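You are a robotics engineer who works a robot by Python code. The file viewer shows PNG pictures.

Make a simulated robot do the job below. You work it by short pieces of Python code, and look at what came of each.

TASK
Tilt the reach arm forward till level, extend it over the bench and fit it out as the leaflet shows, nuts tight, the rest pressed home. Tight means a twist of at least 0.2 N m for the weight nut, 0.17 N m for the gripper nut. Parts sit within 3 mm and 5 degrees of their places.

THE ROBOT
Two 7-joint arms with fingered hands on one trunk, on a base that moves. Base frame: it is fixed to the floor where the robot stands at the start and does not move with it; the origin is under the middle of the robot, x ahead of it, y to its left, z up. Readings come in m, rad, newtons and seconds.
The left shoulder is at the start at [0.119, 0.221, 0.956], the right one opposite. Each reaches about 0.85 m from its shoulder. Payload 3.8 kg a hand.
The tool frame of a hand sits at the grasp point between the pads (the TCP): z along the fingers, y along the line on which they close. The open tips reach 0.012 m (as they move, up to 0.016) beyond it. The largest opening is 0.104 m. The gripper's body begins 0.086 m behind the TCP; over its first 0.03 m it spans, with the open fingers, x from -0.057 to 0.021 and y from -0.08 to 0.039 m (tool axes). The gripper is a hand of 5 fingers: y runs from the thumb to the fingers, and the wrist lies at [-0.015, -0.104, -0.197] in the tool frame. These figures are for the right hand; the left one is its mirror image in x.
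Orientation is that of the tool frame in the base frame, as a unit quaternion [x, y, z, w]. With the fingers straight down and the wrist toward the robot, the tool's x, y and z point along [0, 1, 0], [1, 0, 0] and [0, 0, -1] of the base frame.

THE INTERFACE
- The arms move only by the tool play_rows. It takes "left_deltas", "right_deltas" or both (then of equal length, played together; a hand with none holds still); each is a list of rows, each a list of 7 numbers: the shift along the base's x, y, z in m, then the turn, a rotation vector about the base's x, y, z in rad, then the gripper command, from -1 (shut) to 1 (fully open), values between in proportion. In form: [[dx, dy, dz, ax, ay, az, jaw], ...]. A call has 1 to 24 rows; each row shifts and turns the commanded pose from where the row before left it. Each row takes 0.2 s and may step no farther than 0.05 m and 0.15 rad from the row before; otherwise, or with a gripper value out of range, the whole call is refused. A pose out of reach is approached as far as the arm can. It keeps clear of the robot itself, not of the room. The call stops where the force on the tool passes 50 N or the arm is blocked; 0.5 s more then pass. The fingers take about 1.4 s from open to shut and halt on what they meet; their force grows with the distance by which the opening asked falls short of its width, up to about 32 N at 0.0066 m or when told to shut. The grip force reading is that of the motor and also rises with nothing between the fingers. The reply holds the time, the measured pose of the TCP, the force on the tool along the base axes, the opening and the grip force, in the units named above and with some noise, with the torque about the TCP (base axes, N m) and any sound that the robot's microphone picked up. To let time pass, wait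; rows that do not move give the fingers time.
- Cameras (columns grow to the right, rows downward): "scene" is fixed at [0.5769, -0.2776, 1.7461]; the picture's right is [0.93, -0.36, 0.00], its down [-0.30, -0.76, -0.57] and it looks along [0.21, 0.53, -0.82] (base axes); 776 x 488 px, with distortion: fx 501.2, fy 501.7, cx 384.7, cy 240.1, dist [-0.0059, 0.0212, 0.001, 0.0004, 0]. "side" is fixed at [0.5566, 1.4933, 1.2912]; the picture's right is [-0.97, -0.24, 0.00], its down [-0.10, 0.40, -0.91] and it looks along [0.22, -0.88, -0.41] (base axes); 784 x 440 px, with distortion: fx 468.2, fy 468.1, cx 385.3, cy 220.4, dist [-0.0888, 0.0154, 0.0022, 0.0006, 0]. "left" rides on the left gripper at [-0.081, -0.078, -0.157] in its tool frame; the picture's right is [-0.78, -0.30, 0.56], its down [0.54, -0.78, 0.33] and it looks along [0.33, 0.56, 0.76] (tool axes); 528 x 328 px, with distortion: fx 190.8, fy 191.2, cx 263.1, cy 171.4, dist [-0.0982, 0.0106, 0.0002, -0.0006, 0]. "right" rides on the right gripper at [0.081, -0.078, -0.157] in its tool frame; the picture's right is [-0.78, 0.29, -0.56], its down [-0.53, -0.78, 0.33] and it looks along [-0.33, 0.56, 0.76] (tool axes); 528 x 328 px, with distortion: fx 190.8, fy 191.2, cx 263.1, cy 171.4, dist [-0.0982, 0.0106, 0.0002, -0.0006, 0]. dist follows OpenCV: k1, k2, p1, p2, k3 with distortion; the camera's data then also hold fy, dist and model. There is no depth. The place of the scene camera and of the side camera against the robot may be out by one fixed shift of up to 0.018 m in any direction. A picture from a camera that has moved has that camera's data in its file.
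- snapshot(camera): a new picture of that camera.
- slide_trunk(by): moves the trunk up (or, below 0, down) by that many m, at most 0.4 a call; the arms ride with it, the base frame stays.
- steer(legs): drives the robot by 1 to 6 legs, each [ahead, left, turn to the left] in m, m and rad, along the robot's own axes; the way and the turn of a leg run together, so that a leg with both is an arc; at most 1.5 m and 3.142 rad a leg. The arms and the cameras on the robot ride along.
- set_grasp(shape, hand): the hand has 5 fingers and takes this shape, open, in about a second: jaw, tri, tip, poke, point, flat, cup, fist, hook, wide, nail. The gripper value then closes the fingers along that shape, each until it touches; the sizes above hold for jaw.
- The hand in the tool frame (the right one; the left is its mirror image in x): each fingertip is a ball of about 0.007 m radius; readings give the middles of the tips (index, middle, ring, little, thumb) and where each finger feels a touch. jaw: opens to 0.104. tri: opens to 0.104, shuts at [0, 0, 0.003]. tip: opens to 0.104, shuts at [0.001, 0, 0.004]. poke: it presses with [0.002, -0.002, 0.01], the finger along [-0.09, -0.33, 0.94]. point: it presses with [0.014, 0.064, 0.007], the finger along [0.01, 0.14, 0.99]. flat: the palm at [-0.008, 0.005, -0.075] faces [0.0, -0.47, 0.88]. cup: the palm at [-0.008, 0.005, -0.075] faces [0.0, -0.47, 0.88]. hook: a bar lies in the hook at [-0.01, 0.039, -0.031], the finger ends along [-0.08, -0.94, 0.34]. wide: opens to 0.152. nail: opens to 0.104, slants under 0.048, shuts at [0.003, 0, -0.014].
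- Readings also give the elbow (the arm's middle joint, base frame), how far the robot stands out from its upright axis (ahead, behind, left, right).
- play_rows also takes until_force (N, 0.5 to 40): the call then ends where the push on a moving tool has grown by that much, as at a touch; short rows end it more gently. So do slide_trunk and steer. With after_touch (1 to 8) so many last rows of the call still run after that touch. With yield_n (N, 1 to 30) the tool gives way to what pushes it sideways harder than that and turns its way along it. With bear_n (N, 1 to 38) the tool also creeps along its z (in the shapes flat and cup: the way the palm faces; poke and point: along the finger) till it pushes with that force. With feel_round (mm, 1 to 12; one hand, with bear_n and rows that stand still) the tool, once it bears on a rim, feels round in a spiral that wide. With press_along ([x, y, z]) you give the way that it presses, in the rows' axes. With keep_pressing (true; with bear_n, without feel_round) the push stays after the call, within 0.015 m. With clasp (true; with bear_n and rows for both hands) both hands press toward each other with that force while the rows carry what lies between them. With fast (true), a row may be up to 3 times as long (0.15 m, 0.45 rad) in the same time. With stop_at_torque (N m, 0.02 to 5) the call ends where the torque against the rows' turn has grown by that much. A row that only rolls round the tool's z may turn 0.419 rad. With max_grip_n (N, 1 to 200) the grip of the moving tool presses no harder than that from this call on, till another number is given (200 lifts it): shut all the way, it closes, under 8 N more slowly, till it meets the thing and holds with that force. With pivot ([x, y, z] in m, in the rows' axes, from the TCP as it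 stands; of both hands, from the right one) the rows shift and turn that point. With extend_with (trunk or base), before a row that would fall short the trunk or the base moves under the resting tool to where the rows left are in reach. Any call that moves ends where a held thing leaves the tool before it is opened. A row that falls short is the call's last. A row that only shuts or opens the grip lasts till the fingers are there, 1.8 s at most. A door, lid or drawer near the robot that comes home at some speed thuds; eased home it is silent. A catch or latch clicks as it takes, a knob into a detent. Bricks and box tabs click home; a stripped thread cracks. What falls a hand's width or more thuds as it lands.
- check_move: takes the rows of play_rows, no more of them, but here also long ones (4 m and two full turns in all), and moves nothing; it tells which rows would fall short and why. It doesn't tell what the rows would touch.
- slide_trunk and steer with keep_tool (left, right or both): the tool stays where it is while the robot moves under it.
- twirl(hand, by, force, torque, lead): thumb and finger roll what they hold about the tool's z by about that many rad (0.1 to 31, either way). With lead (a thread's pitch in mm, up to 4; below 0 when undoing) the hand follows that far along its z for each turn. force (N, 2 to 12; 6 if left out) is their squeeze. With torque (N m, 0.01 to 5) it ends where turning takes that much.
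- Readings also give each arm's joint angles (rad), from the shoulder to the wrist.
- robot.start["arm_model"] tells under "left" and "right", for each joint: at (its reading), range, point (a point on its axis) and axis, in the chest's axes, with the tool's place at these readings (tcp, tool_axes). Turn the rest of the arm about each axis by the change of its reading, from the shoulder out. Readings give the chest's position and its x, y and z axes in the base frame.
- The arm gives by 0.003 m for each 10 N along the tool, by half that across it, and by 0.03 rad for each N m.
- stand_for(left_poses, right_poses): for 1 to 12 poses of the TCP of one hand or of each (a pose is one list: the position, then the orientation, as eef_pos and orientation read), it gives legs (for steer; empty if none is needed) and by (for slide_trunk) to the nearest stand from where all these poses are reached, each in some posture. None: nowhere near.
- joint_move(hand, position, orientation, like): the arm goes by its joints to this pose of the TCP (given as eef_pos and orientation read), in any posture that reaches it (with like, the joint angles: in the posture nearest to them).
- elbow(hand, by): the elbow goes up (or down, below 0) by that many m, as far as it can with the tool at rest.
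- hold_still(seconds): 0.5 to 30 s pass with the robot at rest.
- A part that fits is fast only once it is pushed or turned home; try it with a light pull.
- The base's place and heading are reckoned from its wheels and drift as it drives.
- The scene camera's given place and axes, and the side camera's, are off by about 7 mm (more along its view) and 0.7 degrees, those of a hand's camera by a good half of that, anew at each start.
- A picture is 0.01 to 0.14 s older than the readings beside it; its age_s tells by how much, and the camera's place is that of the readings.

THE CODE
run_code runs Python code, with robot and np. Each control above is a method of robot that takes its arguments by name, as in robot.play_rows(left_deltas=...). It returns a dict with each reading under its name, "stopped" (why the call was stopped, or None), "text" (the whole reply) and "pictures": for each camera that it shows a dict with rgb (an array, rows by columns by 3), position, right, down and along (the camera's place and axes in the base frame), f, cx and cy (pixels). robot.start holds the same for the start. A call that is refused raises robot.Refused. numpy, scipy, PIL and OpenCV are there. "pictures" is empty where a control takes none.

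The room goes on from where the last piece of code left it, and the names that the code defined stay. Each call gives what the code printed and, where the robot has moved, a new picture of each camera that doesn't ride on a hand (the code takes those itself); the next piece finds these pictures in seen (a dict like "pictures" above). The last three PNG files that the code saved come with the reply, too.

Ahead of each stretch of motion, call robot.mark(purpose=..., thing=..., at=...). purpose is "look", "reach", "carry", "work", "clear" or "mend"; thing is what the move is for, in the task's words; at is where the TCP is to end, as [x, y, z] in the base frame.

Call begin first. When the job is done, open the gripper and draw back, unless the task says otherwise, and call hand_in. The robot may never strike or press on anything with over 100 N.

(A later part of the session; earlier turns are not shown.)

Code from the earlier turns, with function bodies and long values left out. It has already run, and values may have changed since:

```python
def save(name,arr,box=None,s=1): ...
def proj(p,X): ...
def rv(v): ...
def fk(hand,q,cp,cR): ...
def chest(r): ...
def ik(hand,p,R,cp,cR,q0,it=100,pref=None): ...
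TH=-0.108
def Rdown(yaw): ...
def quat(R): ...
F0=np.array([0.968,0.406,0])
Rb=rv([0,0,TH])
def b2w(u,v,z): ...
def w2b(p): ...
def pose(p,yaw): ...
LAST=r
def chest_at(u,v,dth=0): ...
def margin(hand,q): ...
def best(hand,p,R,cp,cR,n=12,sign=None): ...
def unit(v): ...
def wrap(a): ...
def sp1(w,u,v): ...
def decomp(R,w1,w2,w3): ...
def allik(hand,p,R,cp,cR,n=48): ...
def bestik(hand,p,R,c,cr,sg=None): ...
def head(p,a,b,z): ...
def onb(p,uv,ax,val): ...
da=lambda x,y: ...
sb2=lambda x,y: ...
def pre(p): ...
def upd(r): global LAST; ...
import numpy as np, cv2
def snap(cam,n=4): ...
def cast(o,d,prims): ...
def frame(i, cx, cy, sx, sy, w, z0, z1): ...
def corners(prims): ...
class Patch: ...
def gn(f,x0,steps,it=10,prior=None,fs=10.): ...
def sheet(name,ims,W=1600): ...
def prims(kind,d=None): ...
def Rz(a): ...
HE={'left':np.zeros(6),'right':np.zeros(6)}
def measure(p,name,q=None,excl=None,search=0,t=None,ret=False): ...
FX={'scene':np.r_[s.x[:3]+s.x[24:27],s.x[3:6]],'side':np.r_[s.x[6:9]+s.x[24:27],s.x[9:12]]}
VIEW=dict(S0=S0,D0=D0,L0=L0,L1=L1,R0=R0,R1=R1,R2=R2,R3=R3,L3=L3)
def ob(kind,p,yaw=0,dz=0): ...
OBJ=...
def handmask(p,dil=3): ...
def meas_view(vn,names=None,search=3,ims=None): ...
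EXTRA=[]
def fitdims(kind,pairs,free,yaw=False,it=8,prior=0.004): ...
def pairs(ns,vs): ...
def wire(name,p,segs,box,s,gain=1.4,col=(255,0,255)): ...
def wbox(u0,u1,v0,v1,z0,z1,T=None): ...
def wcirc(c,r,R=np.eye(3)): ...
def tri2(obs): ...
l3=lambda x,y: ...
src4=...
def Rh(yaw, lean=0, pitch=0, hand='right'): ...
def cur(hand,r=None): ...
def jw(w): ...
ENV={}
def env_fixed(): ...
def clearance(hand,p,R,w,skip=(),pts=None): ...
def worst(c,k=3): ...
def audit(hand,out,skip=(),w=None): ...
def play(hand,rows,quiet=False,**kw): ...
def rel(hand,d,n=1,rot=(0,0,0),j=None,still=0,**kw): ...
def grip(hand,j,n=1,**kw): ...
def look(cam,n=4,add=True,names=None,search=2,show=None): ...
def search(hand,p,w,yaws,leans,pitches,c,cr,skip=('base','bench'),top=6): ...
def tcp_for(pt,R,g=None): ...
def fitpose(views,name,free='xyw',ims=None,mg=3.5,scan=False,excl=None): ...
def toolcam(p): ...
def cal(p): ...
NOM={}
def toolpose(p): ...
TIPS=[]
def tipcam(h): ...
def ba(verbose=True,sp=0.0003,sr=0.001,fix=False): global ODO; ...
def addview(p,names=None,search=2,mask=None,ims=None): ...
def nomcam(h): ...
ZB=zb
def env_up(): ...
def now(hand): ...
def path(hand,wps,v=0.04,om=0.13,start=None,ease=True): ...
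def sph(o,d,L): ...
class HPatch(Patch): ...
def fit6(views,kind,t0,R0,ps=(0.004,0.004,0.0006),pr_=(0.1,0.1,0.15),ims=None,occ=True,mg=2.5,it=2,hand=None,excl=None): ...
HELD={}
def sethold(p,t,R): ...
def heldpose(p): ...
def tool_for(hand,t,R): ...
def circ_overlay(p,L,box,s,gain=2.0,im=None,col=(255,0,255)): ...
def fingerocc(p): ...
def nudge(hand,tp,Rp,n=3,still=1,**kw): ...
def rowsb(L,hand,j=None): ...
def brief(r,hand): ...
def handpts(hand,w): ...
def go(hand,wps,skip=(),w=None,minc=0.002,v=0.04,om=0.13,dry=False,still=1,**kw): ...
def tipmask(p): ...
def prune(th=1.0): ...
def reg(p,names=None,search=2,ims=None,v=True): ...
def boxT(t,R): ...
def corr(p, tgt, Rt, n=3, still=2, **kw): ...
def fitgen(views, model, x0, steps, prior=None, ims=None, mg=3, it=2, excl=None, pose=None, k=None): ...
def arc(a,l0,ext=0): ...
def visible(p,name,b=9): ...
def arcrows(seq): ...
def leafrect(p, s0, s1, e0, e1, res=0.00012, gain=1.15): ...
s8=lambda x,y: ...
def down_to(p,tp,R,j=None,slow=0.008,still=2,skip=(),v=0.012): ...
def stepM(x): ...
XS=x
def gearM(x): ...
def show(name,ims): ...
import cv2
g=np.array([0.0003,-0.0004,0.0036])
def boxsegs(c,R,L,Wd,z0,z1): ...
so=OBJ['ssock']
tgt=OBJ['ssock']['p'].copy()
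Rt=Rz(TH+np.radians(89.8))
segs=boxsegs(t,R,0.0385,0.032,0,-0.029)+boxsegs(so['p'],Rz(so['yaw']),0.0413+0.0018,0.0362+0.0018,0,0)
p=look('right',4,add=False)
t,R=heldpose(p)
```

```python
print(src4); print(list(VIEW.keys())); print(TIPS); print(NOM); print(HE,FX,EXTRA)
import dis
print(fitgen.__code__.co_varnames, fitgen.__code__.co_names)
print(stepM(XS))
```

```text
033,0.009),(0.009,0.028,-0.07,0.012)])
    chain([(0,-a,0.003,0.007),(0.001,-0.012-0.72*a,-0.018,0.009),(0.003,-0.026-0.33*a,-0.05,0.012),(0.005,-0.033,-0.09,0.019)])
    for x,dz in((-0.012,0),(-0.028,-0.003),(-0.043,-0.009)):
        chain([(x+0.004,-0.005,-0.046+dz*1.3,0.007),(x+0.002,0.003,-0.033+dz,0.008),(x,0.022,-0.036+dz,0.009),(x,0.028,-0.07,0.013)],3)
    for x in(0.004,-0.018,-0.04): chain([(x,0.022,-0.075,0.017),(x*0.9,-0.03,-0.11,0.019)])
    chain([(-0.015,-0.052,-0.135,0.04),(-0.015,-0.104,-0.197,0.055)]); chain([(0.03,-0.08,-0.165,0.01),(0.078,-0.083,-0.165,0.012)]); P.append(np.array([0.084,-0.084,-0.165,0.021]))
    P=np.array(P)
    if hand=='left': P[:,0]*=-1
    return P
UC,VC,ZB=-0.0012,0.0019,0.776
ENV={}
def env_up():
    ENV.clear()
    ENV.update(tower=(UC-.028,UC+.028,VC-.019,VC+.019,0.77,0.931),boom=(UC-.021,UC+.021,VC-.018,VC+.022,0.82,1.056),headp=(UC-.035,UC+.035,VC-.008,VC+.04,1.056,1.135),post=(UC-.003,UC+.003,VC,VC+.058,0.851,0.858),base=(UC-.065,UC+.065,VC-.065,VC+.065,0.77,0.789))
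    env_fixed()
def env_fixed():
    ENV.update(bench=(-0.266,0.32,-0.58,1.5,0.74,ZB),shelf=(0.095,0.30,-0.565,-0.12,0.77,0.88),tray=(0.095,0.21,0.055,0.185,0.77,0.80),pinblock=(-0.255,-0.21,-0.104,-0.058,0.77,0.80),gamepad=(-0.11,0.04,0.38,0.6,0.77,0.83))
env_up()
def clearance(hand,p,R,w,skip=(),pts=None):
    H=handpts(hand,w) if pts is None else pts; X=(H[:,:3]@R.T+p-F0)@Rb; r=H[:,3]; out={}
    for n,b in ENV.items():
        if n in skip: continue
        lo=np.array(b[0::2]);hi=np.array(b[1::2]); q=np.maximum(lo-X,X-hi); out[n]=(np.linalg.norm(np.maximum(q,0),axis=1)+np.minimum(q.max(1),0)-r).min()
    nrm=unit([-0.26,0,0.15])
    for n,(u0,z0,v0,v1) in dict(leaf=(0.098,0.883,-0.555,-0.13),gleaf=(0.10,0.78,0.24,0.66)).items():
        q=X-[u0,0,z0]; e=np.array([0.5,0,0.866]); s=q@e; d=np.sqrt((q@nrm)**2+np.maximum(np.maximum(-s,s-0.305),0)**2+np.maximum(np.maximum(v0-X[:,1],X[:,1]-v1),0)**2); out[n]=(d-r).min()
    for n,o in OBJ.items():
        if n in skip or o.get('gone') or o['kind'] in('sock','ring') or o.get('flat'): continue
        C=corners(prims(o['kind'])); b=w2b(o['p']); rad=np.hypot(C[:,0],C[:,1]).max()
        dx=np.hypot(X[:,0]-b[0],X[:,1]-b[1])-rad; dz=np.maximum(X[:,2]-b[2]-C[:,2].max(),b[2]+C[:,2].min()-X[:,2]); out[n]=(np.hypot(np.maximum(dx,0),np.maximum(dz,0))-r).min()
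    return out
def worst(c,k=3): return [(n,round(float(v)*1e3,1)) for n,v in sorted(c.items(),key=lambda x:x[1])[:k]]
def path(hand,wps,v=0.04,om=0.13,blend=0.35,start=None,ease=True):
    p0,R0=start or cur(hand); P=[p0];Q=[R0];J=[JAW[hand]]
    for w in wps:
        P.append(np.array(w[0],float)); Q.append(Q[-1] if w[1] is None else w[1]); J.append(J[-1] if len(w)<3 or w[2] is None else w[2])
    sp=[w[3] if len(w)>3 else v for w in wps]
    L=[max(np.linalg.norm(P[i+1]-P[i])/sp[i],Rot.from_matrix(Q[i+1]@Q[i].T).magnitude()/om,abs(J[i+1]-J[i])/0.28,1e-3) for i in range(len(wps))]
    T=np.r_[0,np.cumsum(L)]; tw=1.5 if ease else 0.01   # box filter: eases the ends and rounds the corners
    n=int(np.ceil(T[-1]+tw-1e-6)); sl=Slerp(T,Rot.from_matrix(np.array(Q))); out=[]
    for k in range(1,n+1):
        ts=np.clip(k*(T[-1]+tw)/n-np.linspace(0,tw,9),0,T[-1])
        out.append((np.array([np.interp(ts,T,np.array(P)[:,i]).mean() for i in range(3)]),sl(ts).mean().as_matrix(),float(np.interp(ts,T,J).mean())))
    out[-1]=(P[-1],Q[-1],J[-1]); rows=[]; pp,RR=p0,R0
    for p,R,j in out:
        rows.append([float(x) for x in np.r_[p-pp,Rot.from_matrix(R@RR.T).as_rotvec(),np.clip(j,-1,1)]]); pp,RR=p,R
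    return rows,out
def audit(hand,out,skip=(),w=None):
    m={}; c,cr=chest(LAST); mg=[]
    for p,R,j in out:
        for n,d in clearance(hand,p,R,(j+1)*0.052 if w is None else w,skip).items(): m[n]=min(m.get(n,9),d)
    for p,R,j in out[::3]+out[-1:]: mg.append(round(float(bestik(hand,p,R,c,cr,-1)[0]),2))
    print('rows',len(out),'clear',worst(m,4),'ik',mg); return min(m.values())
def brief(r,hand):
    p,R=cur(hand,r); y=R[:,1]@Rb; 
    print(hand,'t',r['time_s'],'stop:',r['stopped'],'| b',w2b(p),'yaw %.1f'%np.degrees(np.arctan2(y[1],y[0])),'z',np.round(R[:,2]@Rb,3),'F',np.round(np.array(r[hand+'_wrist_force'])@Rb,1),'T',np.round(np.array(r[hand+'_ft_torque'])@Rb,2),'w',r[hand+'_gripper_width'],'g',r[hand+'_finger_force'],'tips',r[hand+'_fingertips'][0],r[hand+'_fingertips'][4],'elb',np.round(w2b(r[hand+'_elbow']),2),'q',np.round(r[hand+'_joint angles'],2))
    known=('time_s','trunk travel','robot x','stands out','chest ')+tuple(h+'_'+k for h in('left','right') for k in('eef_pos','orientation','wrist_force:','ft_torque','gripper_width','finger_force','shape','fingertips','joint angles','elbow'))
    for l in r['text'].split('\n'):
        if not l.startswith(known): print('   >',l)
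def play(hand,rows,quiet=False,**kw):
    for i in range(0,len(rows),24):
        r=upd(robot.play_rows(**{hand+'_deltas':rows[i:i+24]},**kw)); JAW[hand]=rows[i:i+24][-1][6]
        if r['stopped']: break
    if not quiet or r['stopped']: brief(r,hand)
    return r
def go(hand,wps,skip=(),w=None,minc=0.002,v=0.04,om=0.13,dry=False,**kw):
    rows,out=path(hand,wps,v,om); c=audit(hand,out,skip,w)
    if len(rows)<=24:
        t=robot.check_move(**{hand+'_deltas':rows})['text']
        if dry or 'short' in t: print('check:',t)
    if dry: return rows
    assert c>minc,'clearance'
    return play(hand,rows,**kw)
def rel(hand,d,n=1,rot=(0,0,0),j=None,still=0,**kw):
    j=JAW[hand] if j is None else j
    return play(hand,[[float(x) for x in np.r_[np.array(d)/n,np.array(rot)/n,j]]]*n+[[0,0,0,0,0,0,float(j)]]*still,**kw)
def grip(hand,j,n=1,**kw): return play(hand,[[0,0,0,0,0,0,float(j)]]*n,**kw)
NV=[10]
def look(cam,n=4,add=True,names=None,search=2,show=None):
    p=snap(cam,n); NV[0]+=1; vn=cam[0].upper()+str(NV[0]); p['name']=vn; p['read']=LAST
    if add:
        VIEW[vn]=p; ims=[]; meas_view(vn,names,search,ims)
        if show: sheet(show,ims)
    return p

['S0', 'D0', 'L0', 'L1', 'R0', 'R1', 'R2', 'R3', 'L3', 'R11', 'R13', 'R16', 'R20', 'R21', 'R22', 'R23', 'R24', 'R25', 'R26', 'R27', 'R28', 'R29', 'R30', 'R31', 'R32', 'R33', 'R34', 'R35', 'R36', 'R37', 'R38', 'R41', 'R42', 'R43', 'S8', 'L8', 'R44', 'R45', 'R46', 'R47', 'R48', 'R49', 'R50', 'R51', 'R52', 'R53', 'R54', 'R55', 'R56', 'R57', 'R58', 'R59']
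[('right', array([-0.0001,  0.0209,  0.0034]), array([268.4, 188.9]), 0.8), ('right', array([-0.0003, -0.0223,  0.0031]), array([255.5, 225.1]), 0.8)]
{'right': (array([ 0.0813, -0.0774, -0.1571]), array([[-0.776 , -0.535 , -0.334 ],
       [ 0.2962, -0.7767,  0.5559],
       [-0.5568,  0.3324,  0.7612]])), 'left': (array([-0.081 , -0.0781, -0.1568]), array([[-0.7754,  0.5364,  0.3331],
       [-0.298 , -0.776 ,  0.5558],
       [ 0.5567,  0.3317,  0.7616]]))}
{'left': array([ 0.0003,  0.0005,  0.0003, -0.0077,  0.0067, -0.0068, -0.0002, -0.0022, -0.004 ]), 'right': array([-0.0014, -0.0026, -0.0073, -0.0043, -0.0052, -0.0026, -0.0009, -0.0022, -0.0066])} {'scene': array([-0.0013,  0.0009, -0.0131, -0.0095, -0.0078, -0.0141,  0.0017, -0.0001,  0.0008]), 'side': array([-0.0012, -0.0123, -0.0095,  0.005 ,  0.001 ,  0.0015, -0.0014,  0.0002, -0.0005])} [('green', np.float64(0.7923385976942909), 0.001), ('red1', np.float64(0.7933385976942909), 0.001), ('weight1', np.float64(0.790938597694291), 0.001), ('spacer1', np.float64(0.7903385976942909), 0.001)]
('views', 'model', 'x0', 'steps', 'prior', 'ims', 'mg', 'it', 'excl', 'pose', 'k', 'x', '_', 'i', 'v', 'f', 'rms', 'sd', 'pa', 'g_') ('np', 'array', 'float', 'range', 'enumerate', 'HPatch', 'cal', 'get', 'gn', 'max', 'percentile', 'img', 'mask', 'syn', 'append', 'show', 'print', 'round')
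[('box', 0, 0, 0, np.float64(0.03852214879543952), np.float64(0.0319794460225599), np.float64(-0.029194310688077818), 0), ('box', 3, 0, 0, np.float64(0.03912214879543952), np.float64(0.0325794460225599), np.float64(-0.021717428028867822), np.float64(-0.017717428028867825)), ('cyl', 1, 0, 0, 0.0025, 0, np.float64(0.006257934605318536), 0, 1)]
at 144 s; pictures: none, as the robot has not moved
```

```python
def fg(views,model,x0,steps,prior=None,ims=None,mg=3,it=2,excl=None,maskp=None,occ=None):
    # model(x)->(prims,R,t); maskp(x)-> prims that define the patch
    x=np.array(x0,float)
    for k in range(it):
        pr,R,t=model(x); P=[]
        for v in views:
            pa=HPatch(cal(v),pr if maskp is None else maskp(x),R,t,mg=mg,excl=(excl or {}).get(v['name']))
            if occ and v['cam'] in HE: pa.setocc(fingerocc(v),pr,R,t)
            P.append(pa)
        def f(y):
            pr,R,t=model(y); r=[pa.res(pr,R,t) for pa in P]
            if prior is not None: r.append(np.repeat((y-np.array(x0))/np.array(prior)*3,16))
            return np.concatenate(r)
        x,rms,sd=gn(f,x,steps,12,fs=6.)
    if ims is not None:
        for pa in P:
            g_=130/max(20,np.percentile(pa.img[pa.mask],90)); pa.img=pa.img*g_; pa.syn=pa.syn*g_; ims.append(pa.show())
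    print('x',np.round(x,4),'sd',np.round(sd*1e3,2),'rms %.1f'%rms)
    return x
def tile(v,X,half=22,s=8,gain=1.5,pts=(),segs=()):
    q=cal(v); c=proj(q,np.array(X)); x0,y0=int(round(c[0]))-half,int(round(c[1]))-half
    im=np.asarray(v['rgb'],np.float32); H_,W_=im.shape[:2]
    im=cv2.copyMakeBorder(im,200,200,200,200,cv2.BORDER_CONSTANT)
    if not(-150<x0<W_+100 and -150<y0<H_+100): return np.zeros((10,10,3),np.uint8)
    a=cv2.resize(np.clip(im[y0+200:y0+200+2*half,x0+200:x0+200+2*half]*gain,0,255).astype(np.uint8),None,fx=s,fy=s,interpolation=cv2.INTER_CUBIC)
    f=lambda P:tuple(int(round(z*16)) for z in (proj(q,np.array(P))-[x0,y0]+.5)*s-.5)
    for P in pts: cv2.circle(a,f(P),32,(255,0,255),-1,cv2.LINE_AA,4)
    for A_,B_ in segs: cv2.line(a,f(A_),f(B_),(255,0,255),1,cv2.LINE_AA,4)
    cv2.putText(a,v.get('name','')+' %d,%d'%(x0,y0),(2,12),0,0.45,(255,255,0),1)
    return a
def inview(v,X,m=5):
    q=cal(v); d=(np.array(X)-q['position'])@q['along']
    if d<0.03: return False
    c=proj(q,np.array(X)); H_,W_=v['rgb'].shape[:2]; return m<c[0]<W_-m and m<c[1]<H_-m
X=b2w(-0.0035,0.060,0.946)
vs=[VIEW[k] for k in ['R43','S8','L8','R44','R45','R46','R47','R48','R49','R50','R51','R56','R57','R59'] if inview(VIEW[k],X)]
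sheet('a.png',[tile(v,X,22,8,1.4,pts=[b2w(-0.0035,0.060,0.9255),b2w(-0.0035,0.060,0.966)]) for v in vs])
```

```text
at 144 s; pictures: a.png
```

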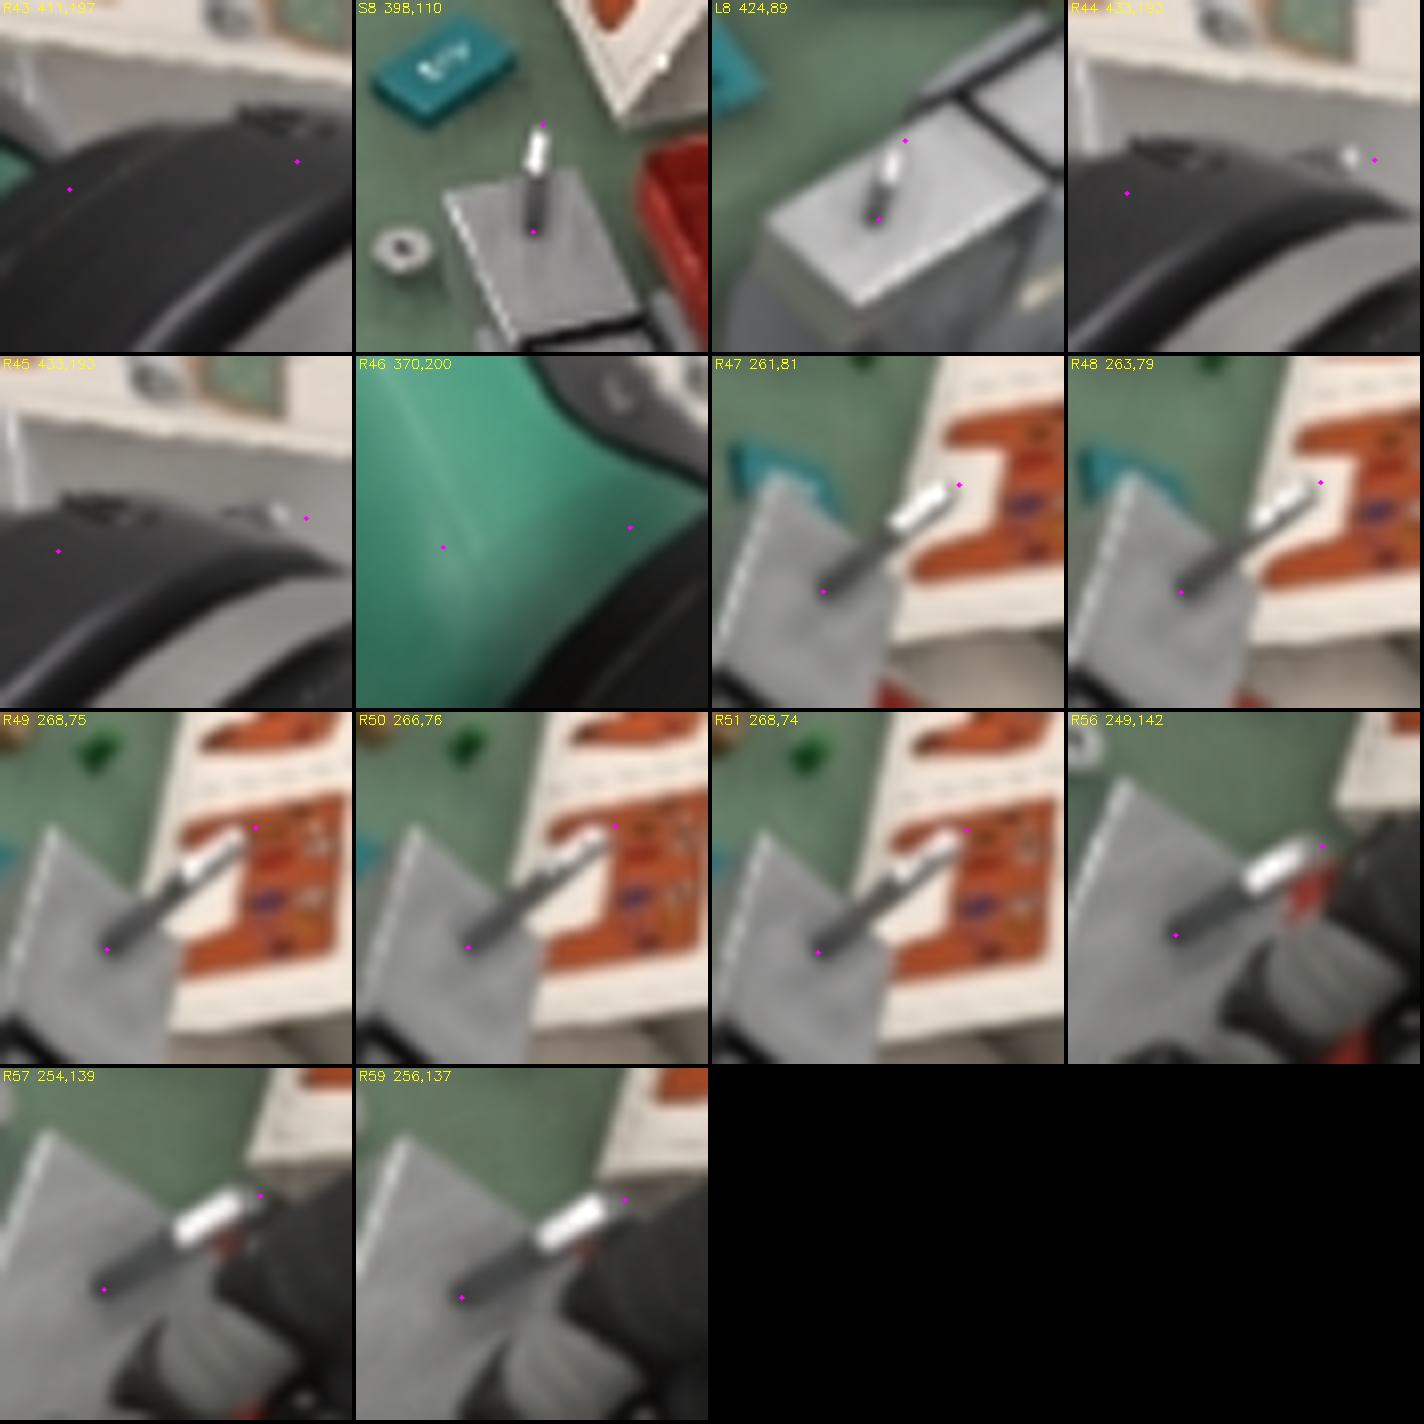

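```python
ims=[]
vs=[VIEW[k] for k in ['S8','L8','R47','R49','R56','R57','R59']]
postM=lambda x:([('cyl',0,x[0],x[1],x[2],x[3],0.949,0,1),('cyl',1,x[0],x[1],x[2],0.949,0.962,0,1)],Rb,F0*[1,1,0])
print(F0)
XP=fg(vs,postM,[-0.0035,0.060,0.0028,0.9255],[.0002]*4,ims=ims,mg=2.5,maskp=lambda x:[('cyl',0,x[0],x[1],x[2],x[3],0.934)],prior=[.003,.003,.001,.001])
sheet('a.png',ims)
```

```text
[0.968 0.406 0.   ]
x [-0.003   0.0607  0.0029  0.9252] sd [0.09 0.12 0.07 0.13] rms 1.8
at 144 s; pictures: a.png
```

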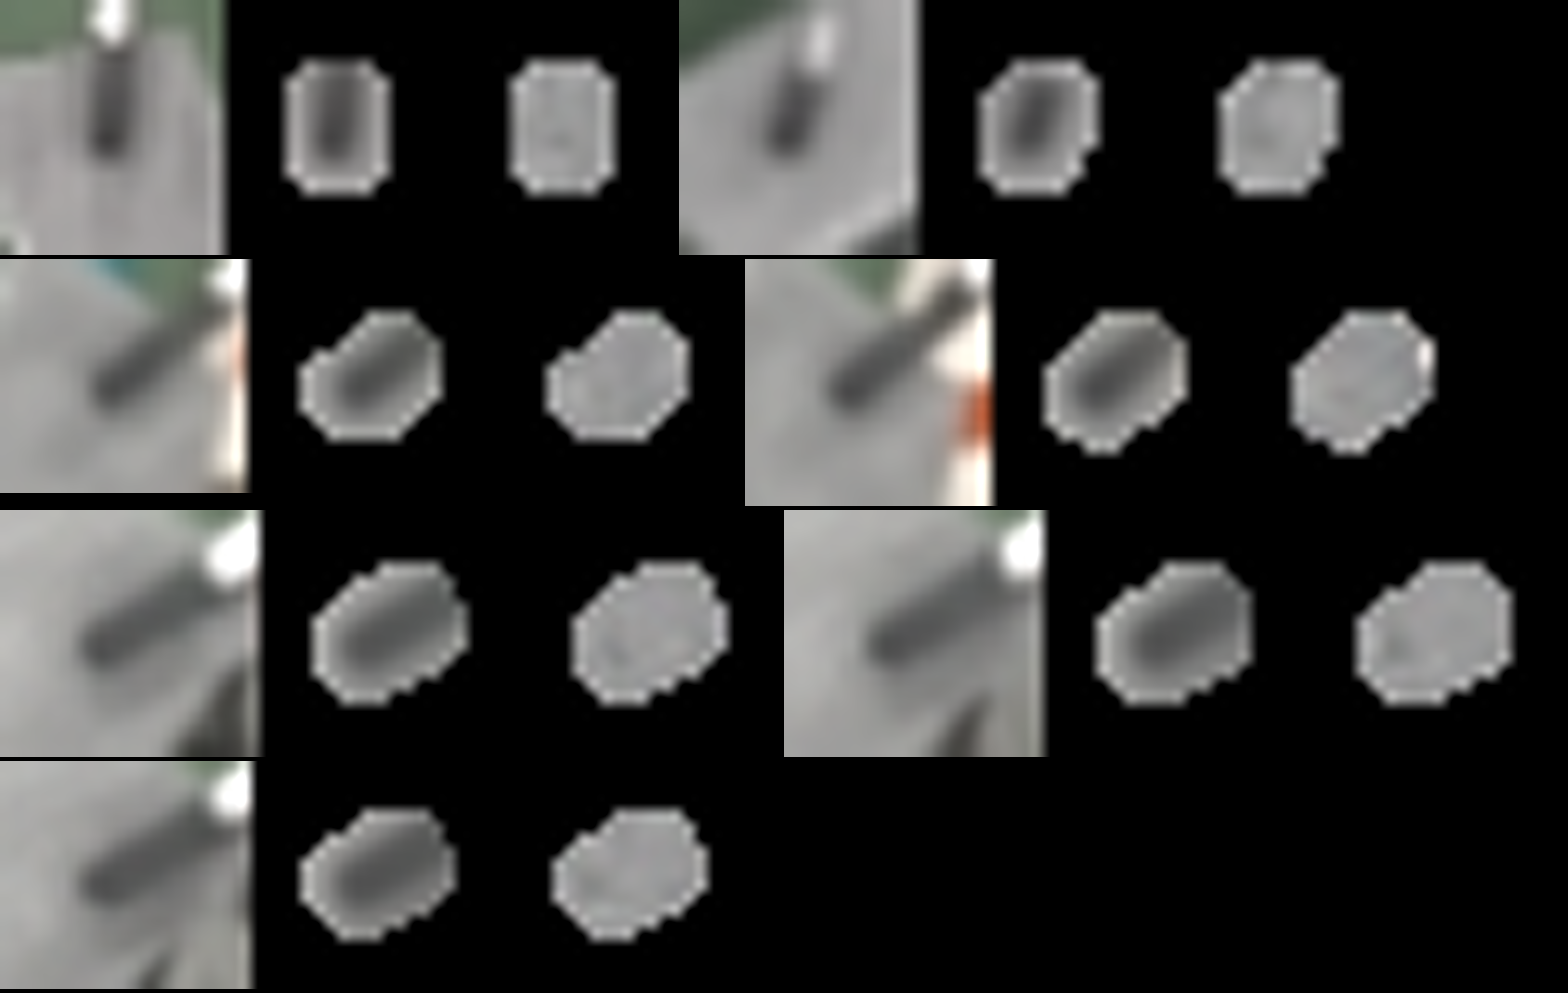

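```python
POST=b2w(-0.003,0.0607,0.9252)
OBJ['step2']=dict(kind='stepper',p=b2w(-0.0035,-0.005,0.9543),yaw=TH+np.pi/2,flat=True)
ENV['step']=(-0.0195,0.0125,-0.0245,0.0145,0.92,0.9545); ENV['shaft']=(-0.006,-0.001,-0.0075,-0.0025,0.95,0.961)
ENV['pinhead']=(-0.0122,0.0052,-0.1302,-0.1128,0.92,0.9415)
c,cr=chest(LAST)
for nm,pt in [('w1',OBJ['weight1']['p']),('post',POST+[0,0,0.01]),('posttop',POST+[0,0,0.06])]:
    print(nm,[(y,round(float(bestik('right',pt,Rh(y,0),c,cr,-1)[0]),2),worst(clearance('right',pt,Rh(y,0),0.052,('weight1','bench','boom','post')),1)) for y in (0,20,40,60,80)])
print(w2b(OBJ['weight1']['p']),OBJ['weight1']['sd'])
```

```text
w1 [(0, 0.35, [('base', 11.6)]), (20, 0.34, [('base', 6.8)]), (40, 0.4, [('base', 13.0)]), (60, 0.5, [('base', 22.8)]), (80, 0.64, [('sw2', 28.7)])]
post [(0, 0.68, [('step', 15.3)]), (20, 0.78, [('step', 16.3)]), (40, 0.84, [('tower', 10.4)]), (60, 0.84, [('tower', 3.2)]), (80, 0.78, [('tower', -0.4)])]
posttop [(0, 0.66, [('step', 48.8)]), (20, 0.78, [('step', 38.3)]), (40, 0.83, [('step', 28.9)]), (60, 0.83, [('step', 23.9)]), (80, 0.77, [('step', 22.6)])]
[-0.1162 -0.0789  0.7915] [0.0001 0.0001 0.0002]
at 144 s; pictures: none, as the robot has not moved
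```

```python
t0,R0_=toolpose(p); a=w2b(t0)
robot.mark(purpose='clear',thing='black motor block',at=[float(x) for x in t0+[0,0,0.04]])
r=play('right',rowsb([[0,0,-0.001]],'right',jw(0.054)),quiet=True)
R=Rh(60,0); ball=OBJ['weight1']['p'].copy(); ball[2]=ZB+0.0085
tp=tcp_for(ball,R,g)
robot.mark(purpose='reach',thing='first grey weight',at=[float(x) for x in tp])
t1,R1_=cur('right')
wps=[(t1+[0,0,0.035],R1_,None,0.015),(b2w(-0.06,-0.04,0.985),Rh(78,0),None),(b2w(-0.116,-0.079,0.92),Rh(65,0),None),(tp+[0,0,0.03],R,jw(0.054),0.03)]
r=go('right',wps,skip=('step','shaft','rims','tower','boom'),still=2,dry=True)
rows,out=path('right',wps); print(min(min(clearance('right',a_,b_,0.054).values()) for a_,b_,_ in out[3:]))
r=play('right',r)
ims=[]
p=look('right',4,add=False); reg(p,['weight1','sw1','sw2','pink','yellow','green'],ims=ims)
print('err',np.round(Rb.T@(toolpose(p)[0]-tp)*1e3,1),w2b(OBJ['weight1']['p']))
sheet('a.png',ims); save('b.png',p['rgb'],None,2)
```

```text
rows 12 clear [('post', 9.6), ('weight1', 23.6), ('bench', 31.1), ('base', 32.6)] ik [0.84, 0.83, 0.51, 0.44, 0.46]
check: every row is in reach
right fingertips at the last pose, as now bent (base frame): [[0.859, 0.361, 0.819], [0.849, 0.334, 0.881], [0.861, 0.324, 0.89], [0.87, 0.316, 0.895], [0.826, 0.317, 0.82]]
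0.017399094371441153
right t 147.3  | b [-0.1176 -0.0773  0.8225] yaw 60.2 z [-0.001 -0.006 -1.   ] F [0.  0.  0.5] Fm [-0.4 -0.4 -0.1] T [ 0.02 -0.02 -0.01] w 0.0537 g 0.0 tips [[-0.8, 35.0, 3.7], [-0.4, -34.5, 2.5]] elb [-0.37 -0.42  0.97] q [ 0.75  0.85 -0.82  2.06  1.1  -1.12 -0.14]
R60 dp [-0.6  0.9  0.2  0.5  0.1  0.7] [('weight1', 0.03), ('sw1', 0.68), ('pink', 0.21), ('yellow', 0.29)] dropped []
err [ 0.5 -0.4 30.8] [-0.1162 -0.079   0.7915]
at 147 s; pictures: scene, side, a.png, b.png
```

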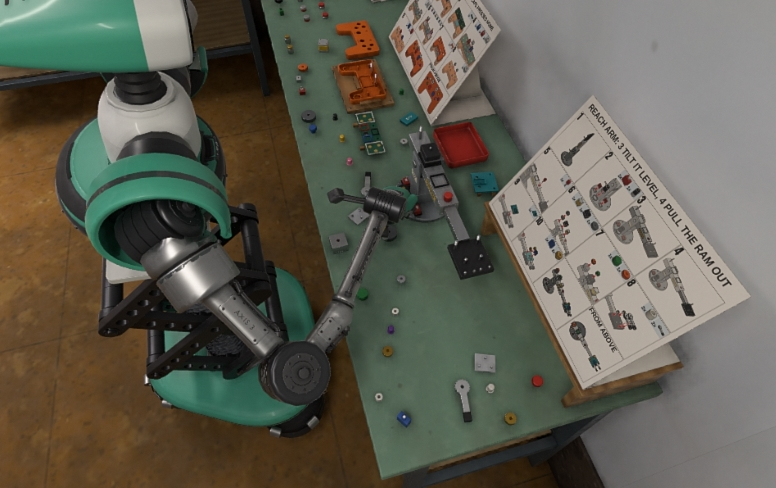

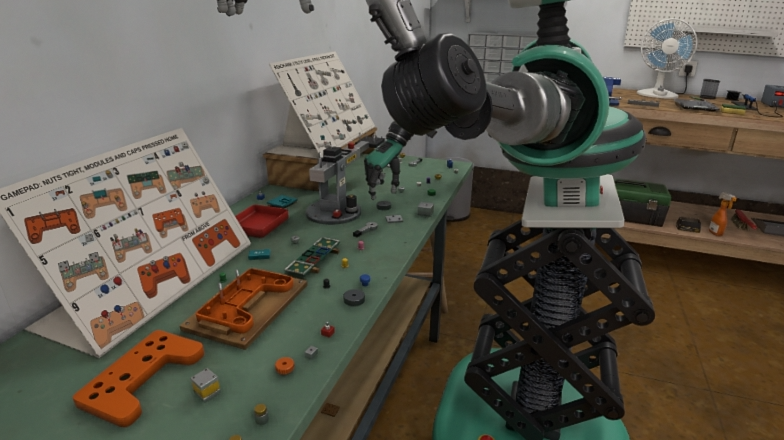

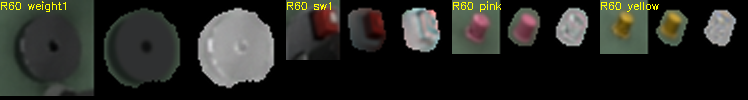

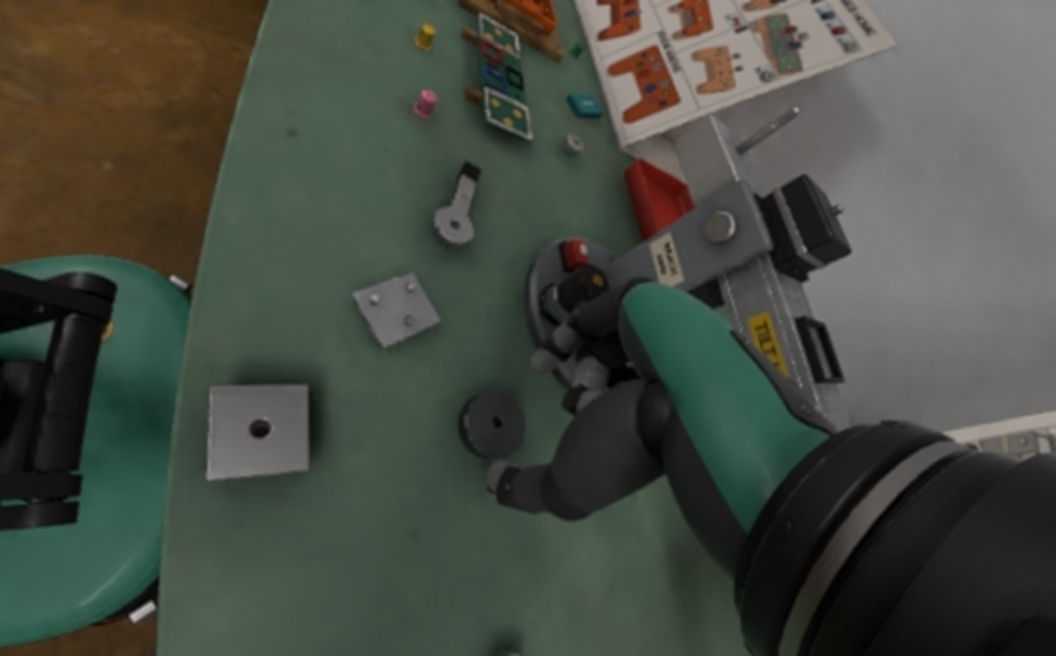

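```python
ball=OBJ['weight1']['p'].copy(); ball[2]=ZB+0.0083
tp=tcp_for(ball,R,np.array([0.0003,-0.0008,0.0036]))
r=down_to(p,tp,R,skip=('weight1',))
p=look('right',4,add=False); reg(p,['weight1','pink','yellow','greynut2'])
print('err',np.round(Rb.T@(toolpose(p)[0]-tp)*1e3,1),w2b(OBJ['weight1']['p']))
save('b.png',p['rgb'],(170,130,370,290),5)
```

```text
rows 5 clear [('bench', 0.9), ('base', 21.9), ('boom', 26.5), ('rims', 35.7)] ik [0.47, 0.5, 0.5]
right t 148.8  | b [-0.1181 -0.0764  0.7918] yaw 59.8 z [ 0.001  0.006 -1.   ] F [-1.4 -0.8 -0.3] Fm [-0.2 -0.2  0. ] T [ 0.02  0.   -0.02] w 0.0537 g 0.1 tips [[-0.8, 35.0, 3.7], [-0.4, -34.5, 2.5]] elb [-0.38 -0.41  0.96] q [ 0.7   0.84 -0.84  2.02  1.05 -1.05 -0.16]
R61 dp [-0.3  0.  -0.3 -0.3  0.2  0.4] [('weight1', 0.07), ('pink', 0.18)] dropped [('R61', 'greynut2')]
err [-0.7  0.7  0.5] [-0.1162 -0.079   0.7914]
at 149 s; pictures: scene, side, b.png
```

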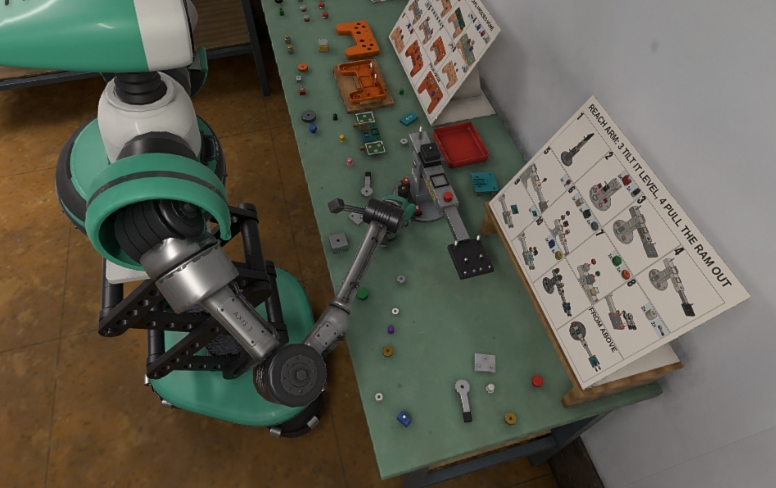

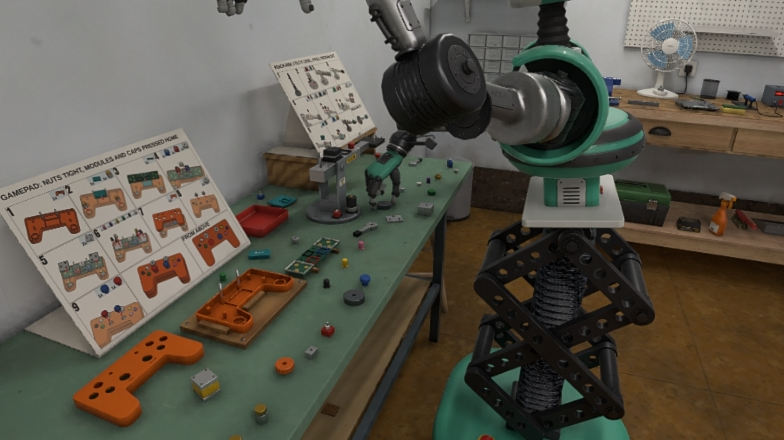

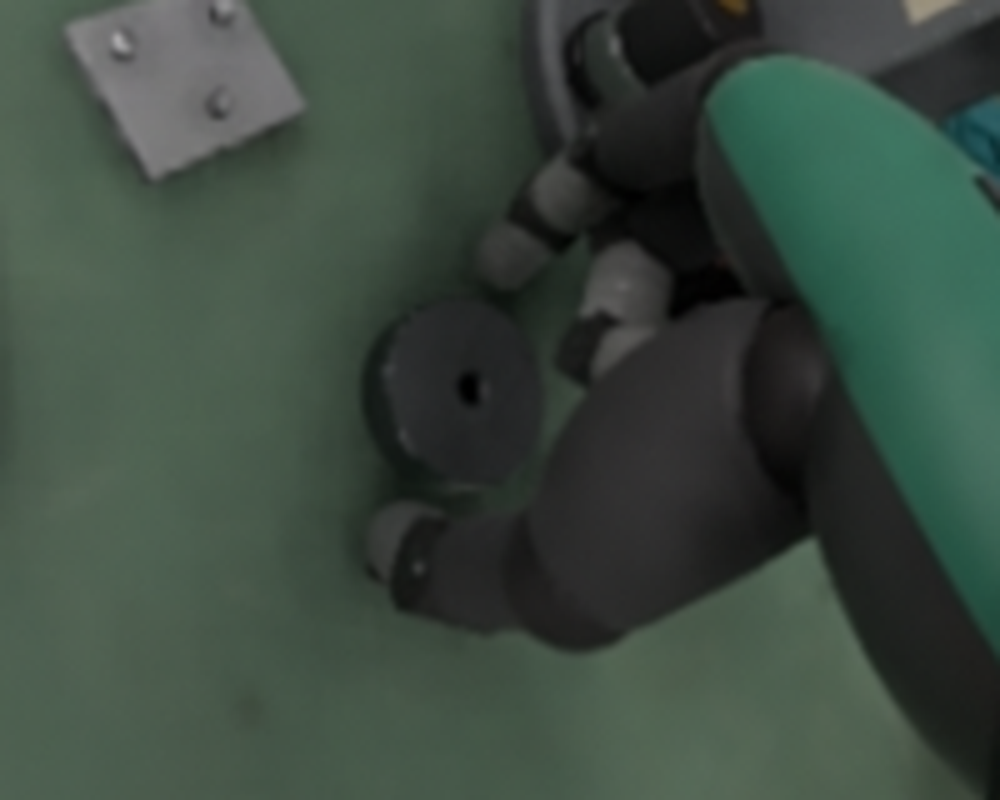

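```python
r=play('right',rowsb([[0.0005,-0.0005,-0.0013]],'right')+[[0,0,0,0,0,0,-1.]],max_grip_n=14)
ims=[]
OBJ['weight1']['gone']=True
p=look('right',4,add=False); reg(p,['pink','yellow'])
t,R=fit6([p],'weight',OBJ['weight1']['p'],np.eye(3),ps=(0.002,0.002,0.0002),pr_=(0.05,0.05,0.001),ims=ims)
sethold(p,t,R); t0,R0_=toolpose(p)
sheet('a.png',ims)
```

```text
right t 149.9  | b [-0.1177 -0.076   0.7919] yaw 59.8 z [ 0.003  0.005 -1.   ] F [-0.2 -0.3  2.8]  T [ 0.01 -0.02  0.  ] w 0.0362 g 0.2 tips [[-0.6, 25.1, 4.3], [0.9, -29.2, 3.3]] elb [-0.38 -0.42  0.97] q [ 0.7   0.84 -0.84  2.02  1.05 -1.05 -0.16]
   > right_touch: [[0.0024, 0.0258, 0.0126], -, -, -, [0.0025, -0.0289, 0.0089]]
R62 dp [-0.4 -0.  -0.3 -0.2  0.2  0.2] [('pink', 0.06)] dropped []
weight at [-0.1162 -0.0786  0.7914] yaw 6.2 tilt(u,v) [-2.4 -1. ] rms 3.3 sd [0.13 0.12 0.16] [0.9 0.7 0. ]
in tool [-0.0004 -0.0011  0.0014]
at 150 s; pictures: scene, side, a.png
```

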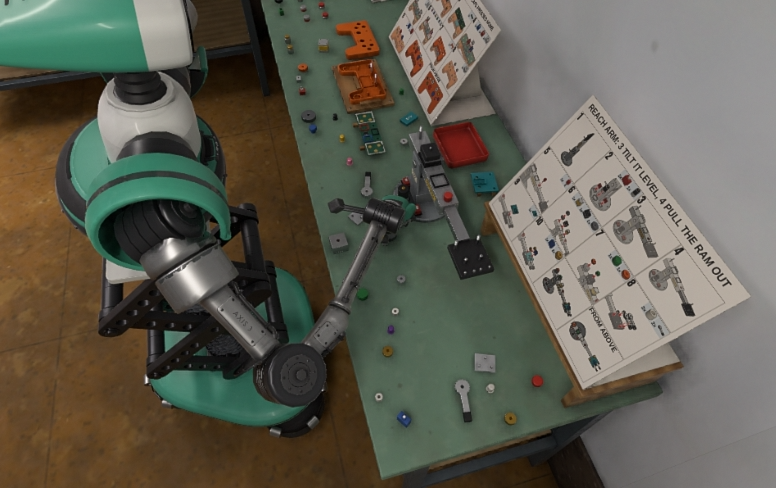

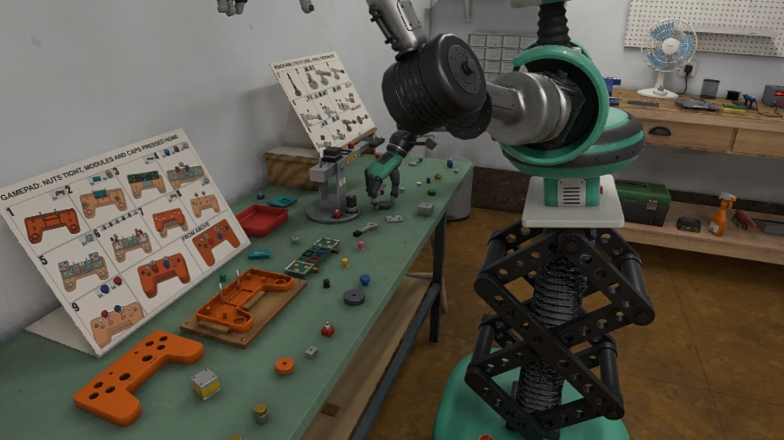

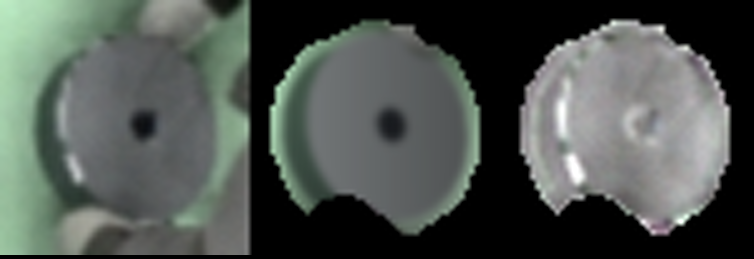

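```python
r=play('right',[[0,0,0,0,0,0,-1.]]*2,max_grip_n=14)
ims=[]
p=look('right',4,add=False); reg(p,['pink','yellow'])
t,R=fit6([p],'weight',OBJ['weight1']['p'],np.eye(3),ps=(0.002,0.002,0.0002),pr_=(0.05,0.05,0.001),ims=ims)
sethold(p,t,R); t0,R0_=toolpose(p)
sheet('a.png',ims)
```

```text
right t 150.8  | b [-0.1177 -0.0762  0.7917] yaw 59.8 z [ 0.003  0.005 -1.   ] F [0.  0.  3.3] Fm [ 0.2 -0.2  3.1] T [0.01 0.02 0.02] w 0.0326 g 13.7 tips [[-0.1, 20.7, 4.3], [-0.1, -27.1, 3.4]] elb [-0.38 -0.42  0.97] q [ 0.7   0.84 -0.84  2.02  1.05 -1.05 -0.16]
   > right_touch: [[0.0005, 0.0176, 0.0051], -, -, -, [-0.0003, -0.0222, 0.0043]]
R63 dp [-0.7  0.1 -0.4 -0.2  0.3  0.4] [('pink', 0.11)] dropped []
weight at [-0.1173 -0.0795  0.7915] yaw 6.0 tilt(u,v) [-3.3 -6.6] rms 3.3 sd [0.12 0.13 0.15] [0.8 0.7 0. ]
in tool [-0.0001 -0.0021  0.0009]
at 151 s; pictures: scene, side, a.png
```

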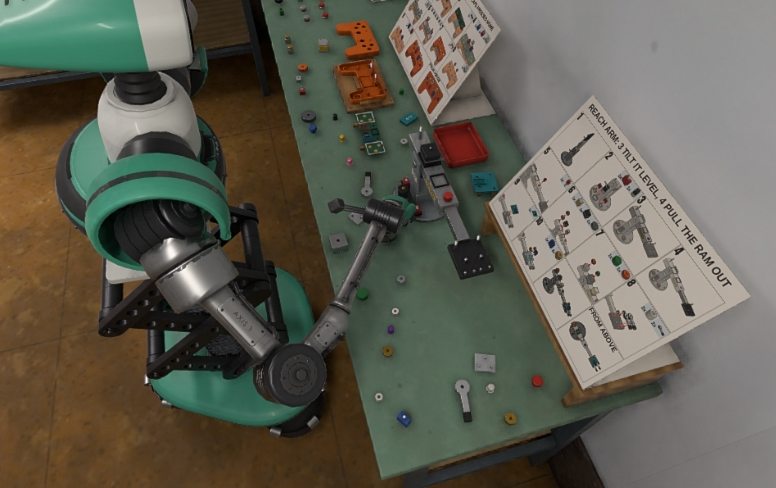

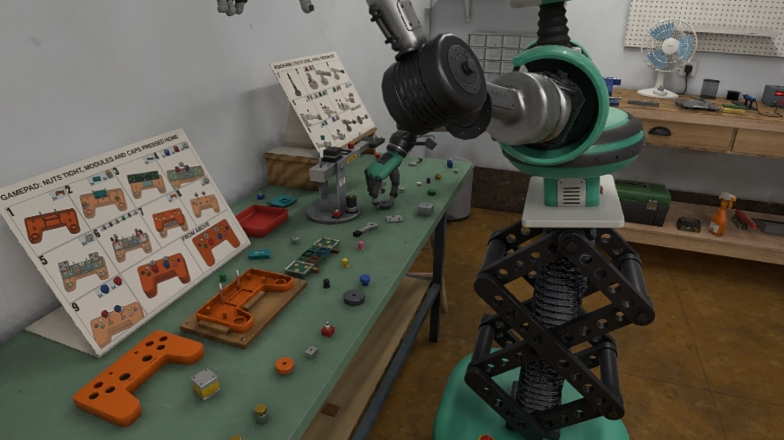

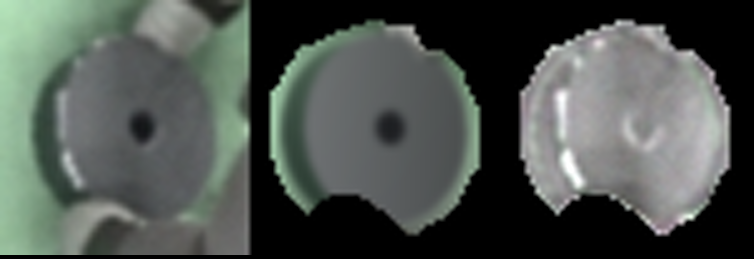

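```python
t,R=fit6([p],'weight',OBJ['weight1']['p'],np.eye(3),ps=(0.002,0.002,0.0002),pr_=(0.003,0.003,0.001))
sethold(p,t,np.eye(3))
Rp=Rh(40,0); Rt=Rp@HELD['right'][1]
hov=POST.copy(); hov[2]=0.964+0.008+0.0112
tp,Rp=tool_for('right',hov,Rt)
robot.mark(purpose='carry',thing='first grey weight',at=[float(x) for x in tp-[0,0,0.047]])
t1,R1_=cur('right'); a=w2b(t1)
wps=[(t1+[0,0,0.03],R1_,None,0.012),(b2w(-0.115,-0.05,0.90),Rh(56,0),None),(b2w(-0.075,0.01,0.995),Rh(47,0),None),(tp+[0,0,0.015],Rp,None,0.03),(tp,Rp,None,0.01)]
r=go('right',wps,skip=('bench',),w=0.04,still=2)
p=look('right',4,add=False); ims=[]
reg(p,['gsock','step2','sw1','sw2','pink','yellow','bluecap'],ims=ims)
t,R=heldpose(p); print(w2b(t))
t,R=fit6([p],'weight',t,R,ps=(0.001,0.001,0.0003),pr_=(0.1,0.1,0.001),ims=ims)
ims.append(tile(VIEW['R60'],POST+[0,0,0.03],22,8,1.4,pts=[b2w(-0.003,0.0607,z) for z in (0.949,0.96,0.965)]))
sheet('a.png',ims); save('b.png',p['rgb'],(130,100,400,320),4)
```

```text
weight at [-0.1173 -0.0794  0.7914] yaw 6.2 tilt(u,v) [-0.1 -0. ] rms 3.6 sd [0.13 0.13 0.16] [0.2 0.2 0.1]
in tool [-0.0001 -0.002   0.0011]
rows 14 clear [('post', 16.0), ('base', 25.8), ('boom', 28.1), ('rims', 29.2)] ik [0.49, 0.42, 0.47, 0.74, 0.83, 0.83]
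right t 154.4  | b [-0.003   0.0603  0.9821] yaw 40.4 z [ 0.001 -0.009 -1.   ] F [-0.2 -0.  -1.3] Fm [-0.1  0.  -1.3] T [ 0.    0.   -0.02] w 0.0324 g 14.4 tips [[-0.1, 20.7, 4.3], [1.0, -26.6, 3.5]] elb [-0.24 -0.26  1.04] q [ 1.3   0.25 -0.91  1.58  0.88 -1.47  0.32]
   > right_touch: [[-0.0003, 0.0165, 0.0041], -, -, -, [0.0004, -0.0221, 0.0025]]
R64 dp [-0.1 -0.6  1.2 -0.3 -0.1 -0.4] [('gsock', 0.27), ('step2', 0.82), ('sw2', 0.09), ('pink', 0.27), ('yellow', 0.11), ('bluecap', 0.19)] dropped [('R64', 'sw1')]
[-0.0031  0.0584  0.9803]
weight at [-0.0028  0.0582  0.9803] yaw -13.1 tilt(u,v) [ 4.3 -1.2] rms 5.1 sd [0.24 0.16 0.32] [1.5 1.2 0.1]
at 154 s; pictures: scene, side, a.png, b.png
```

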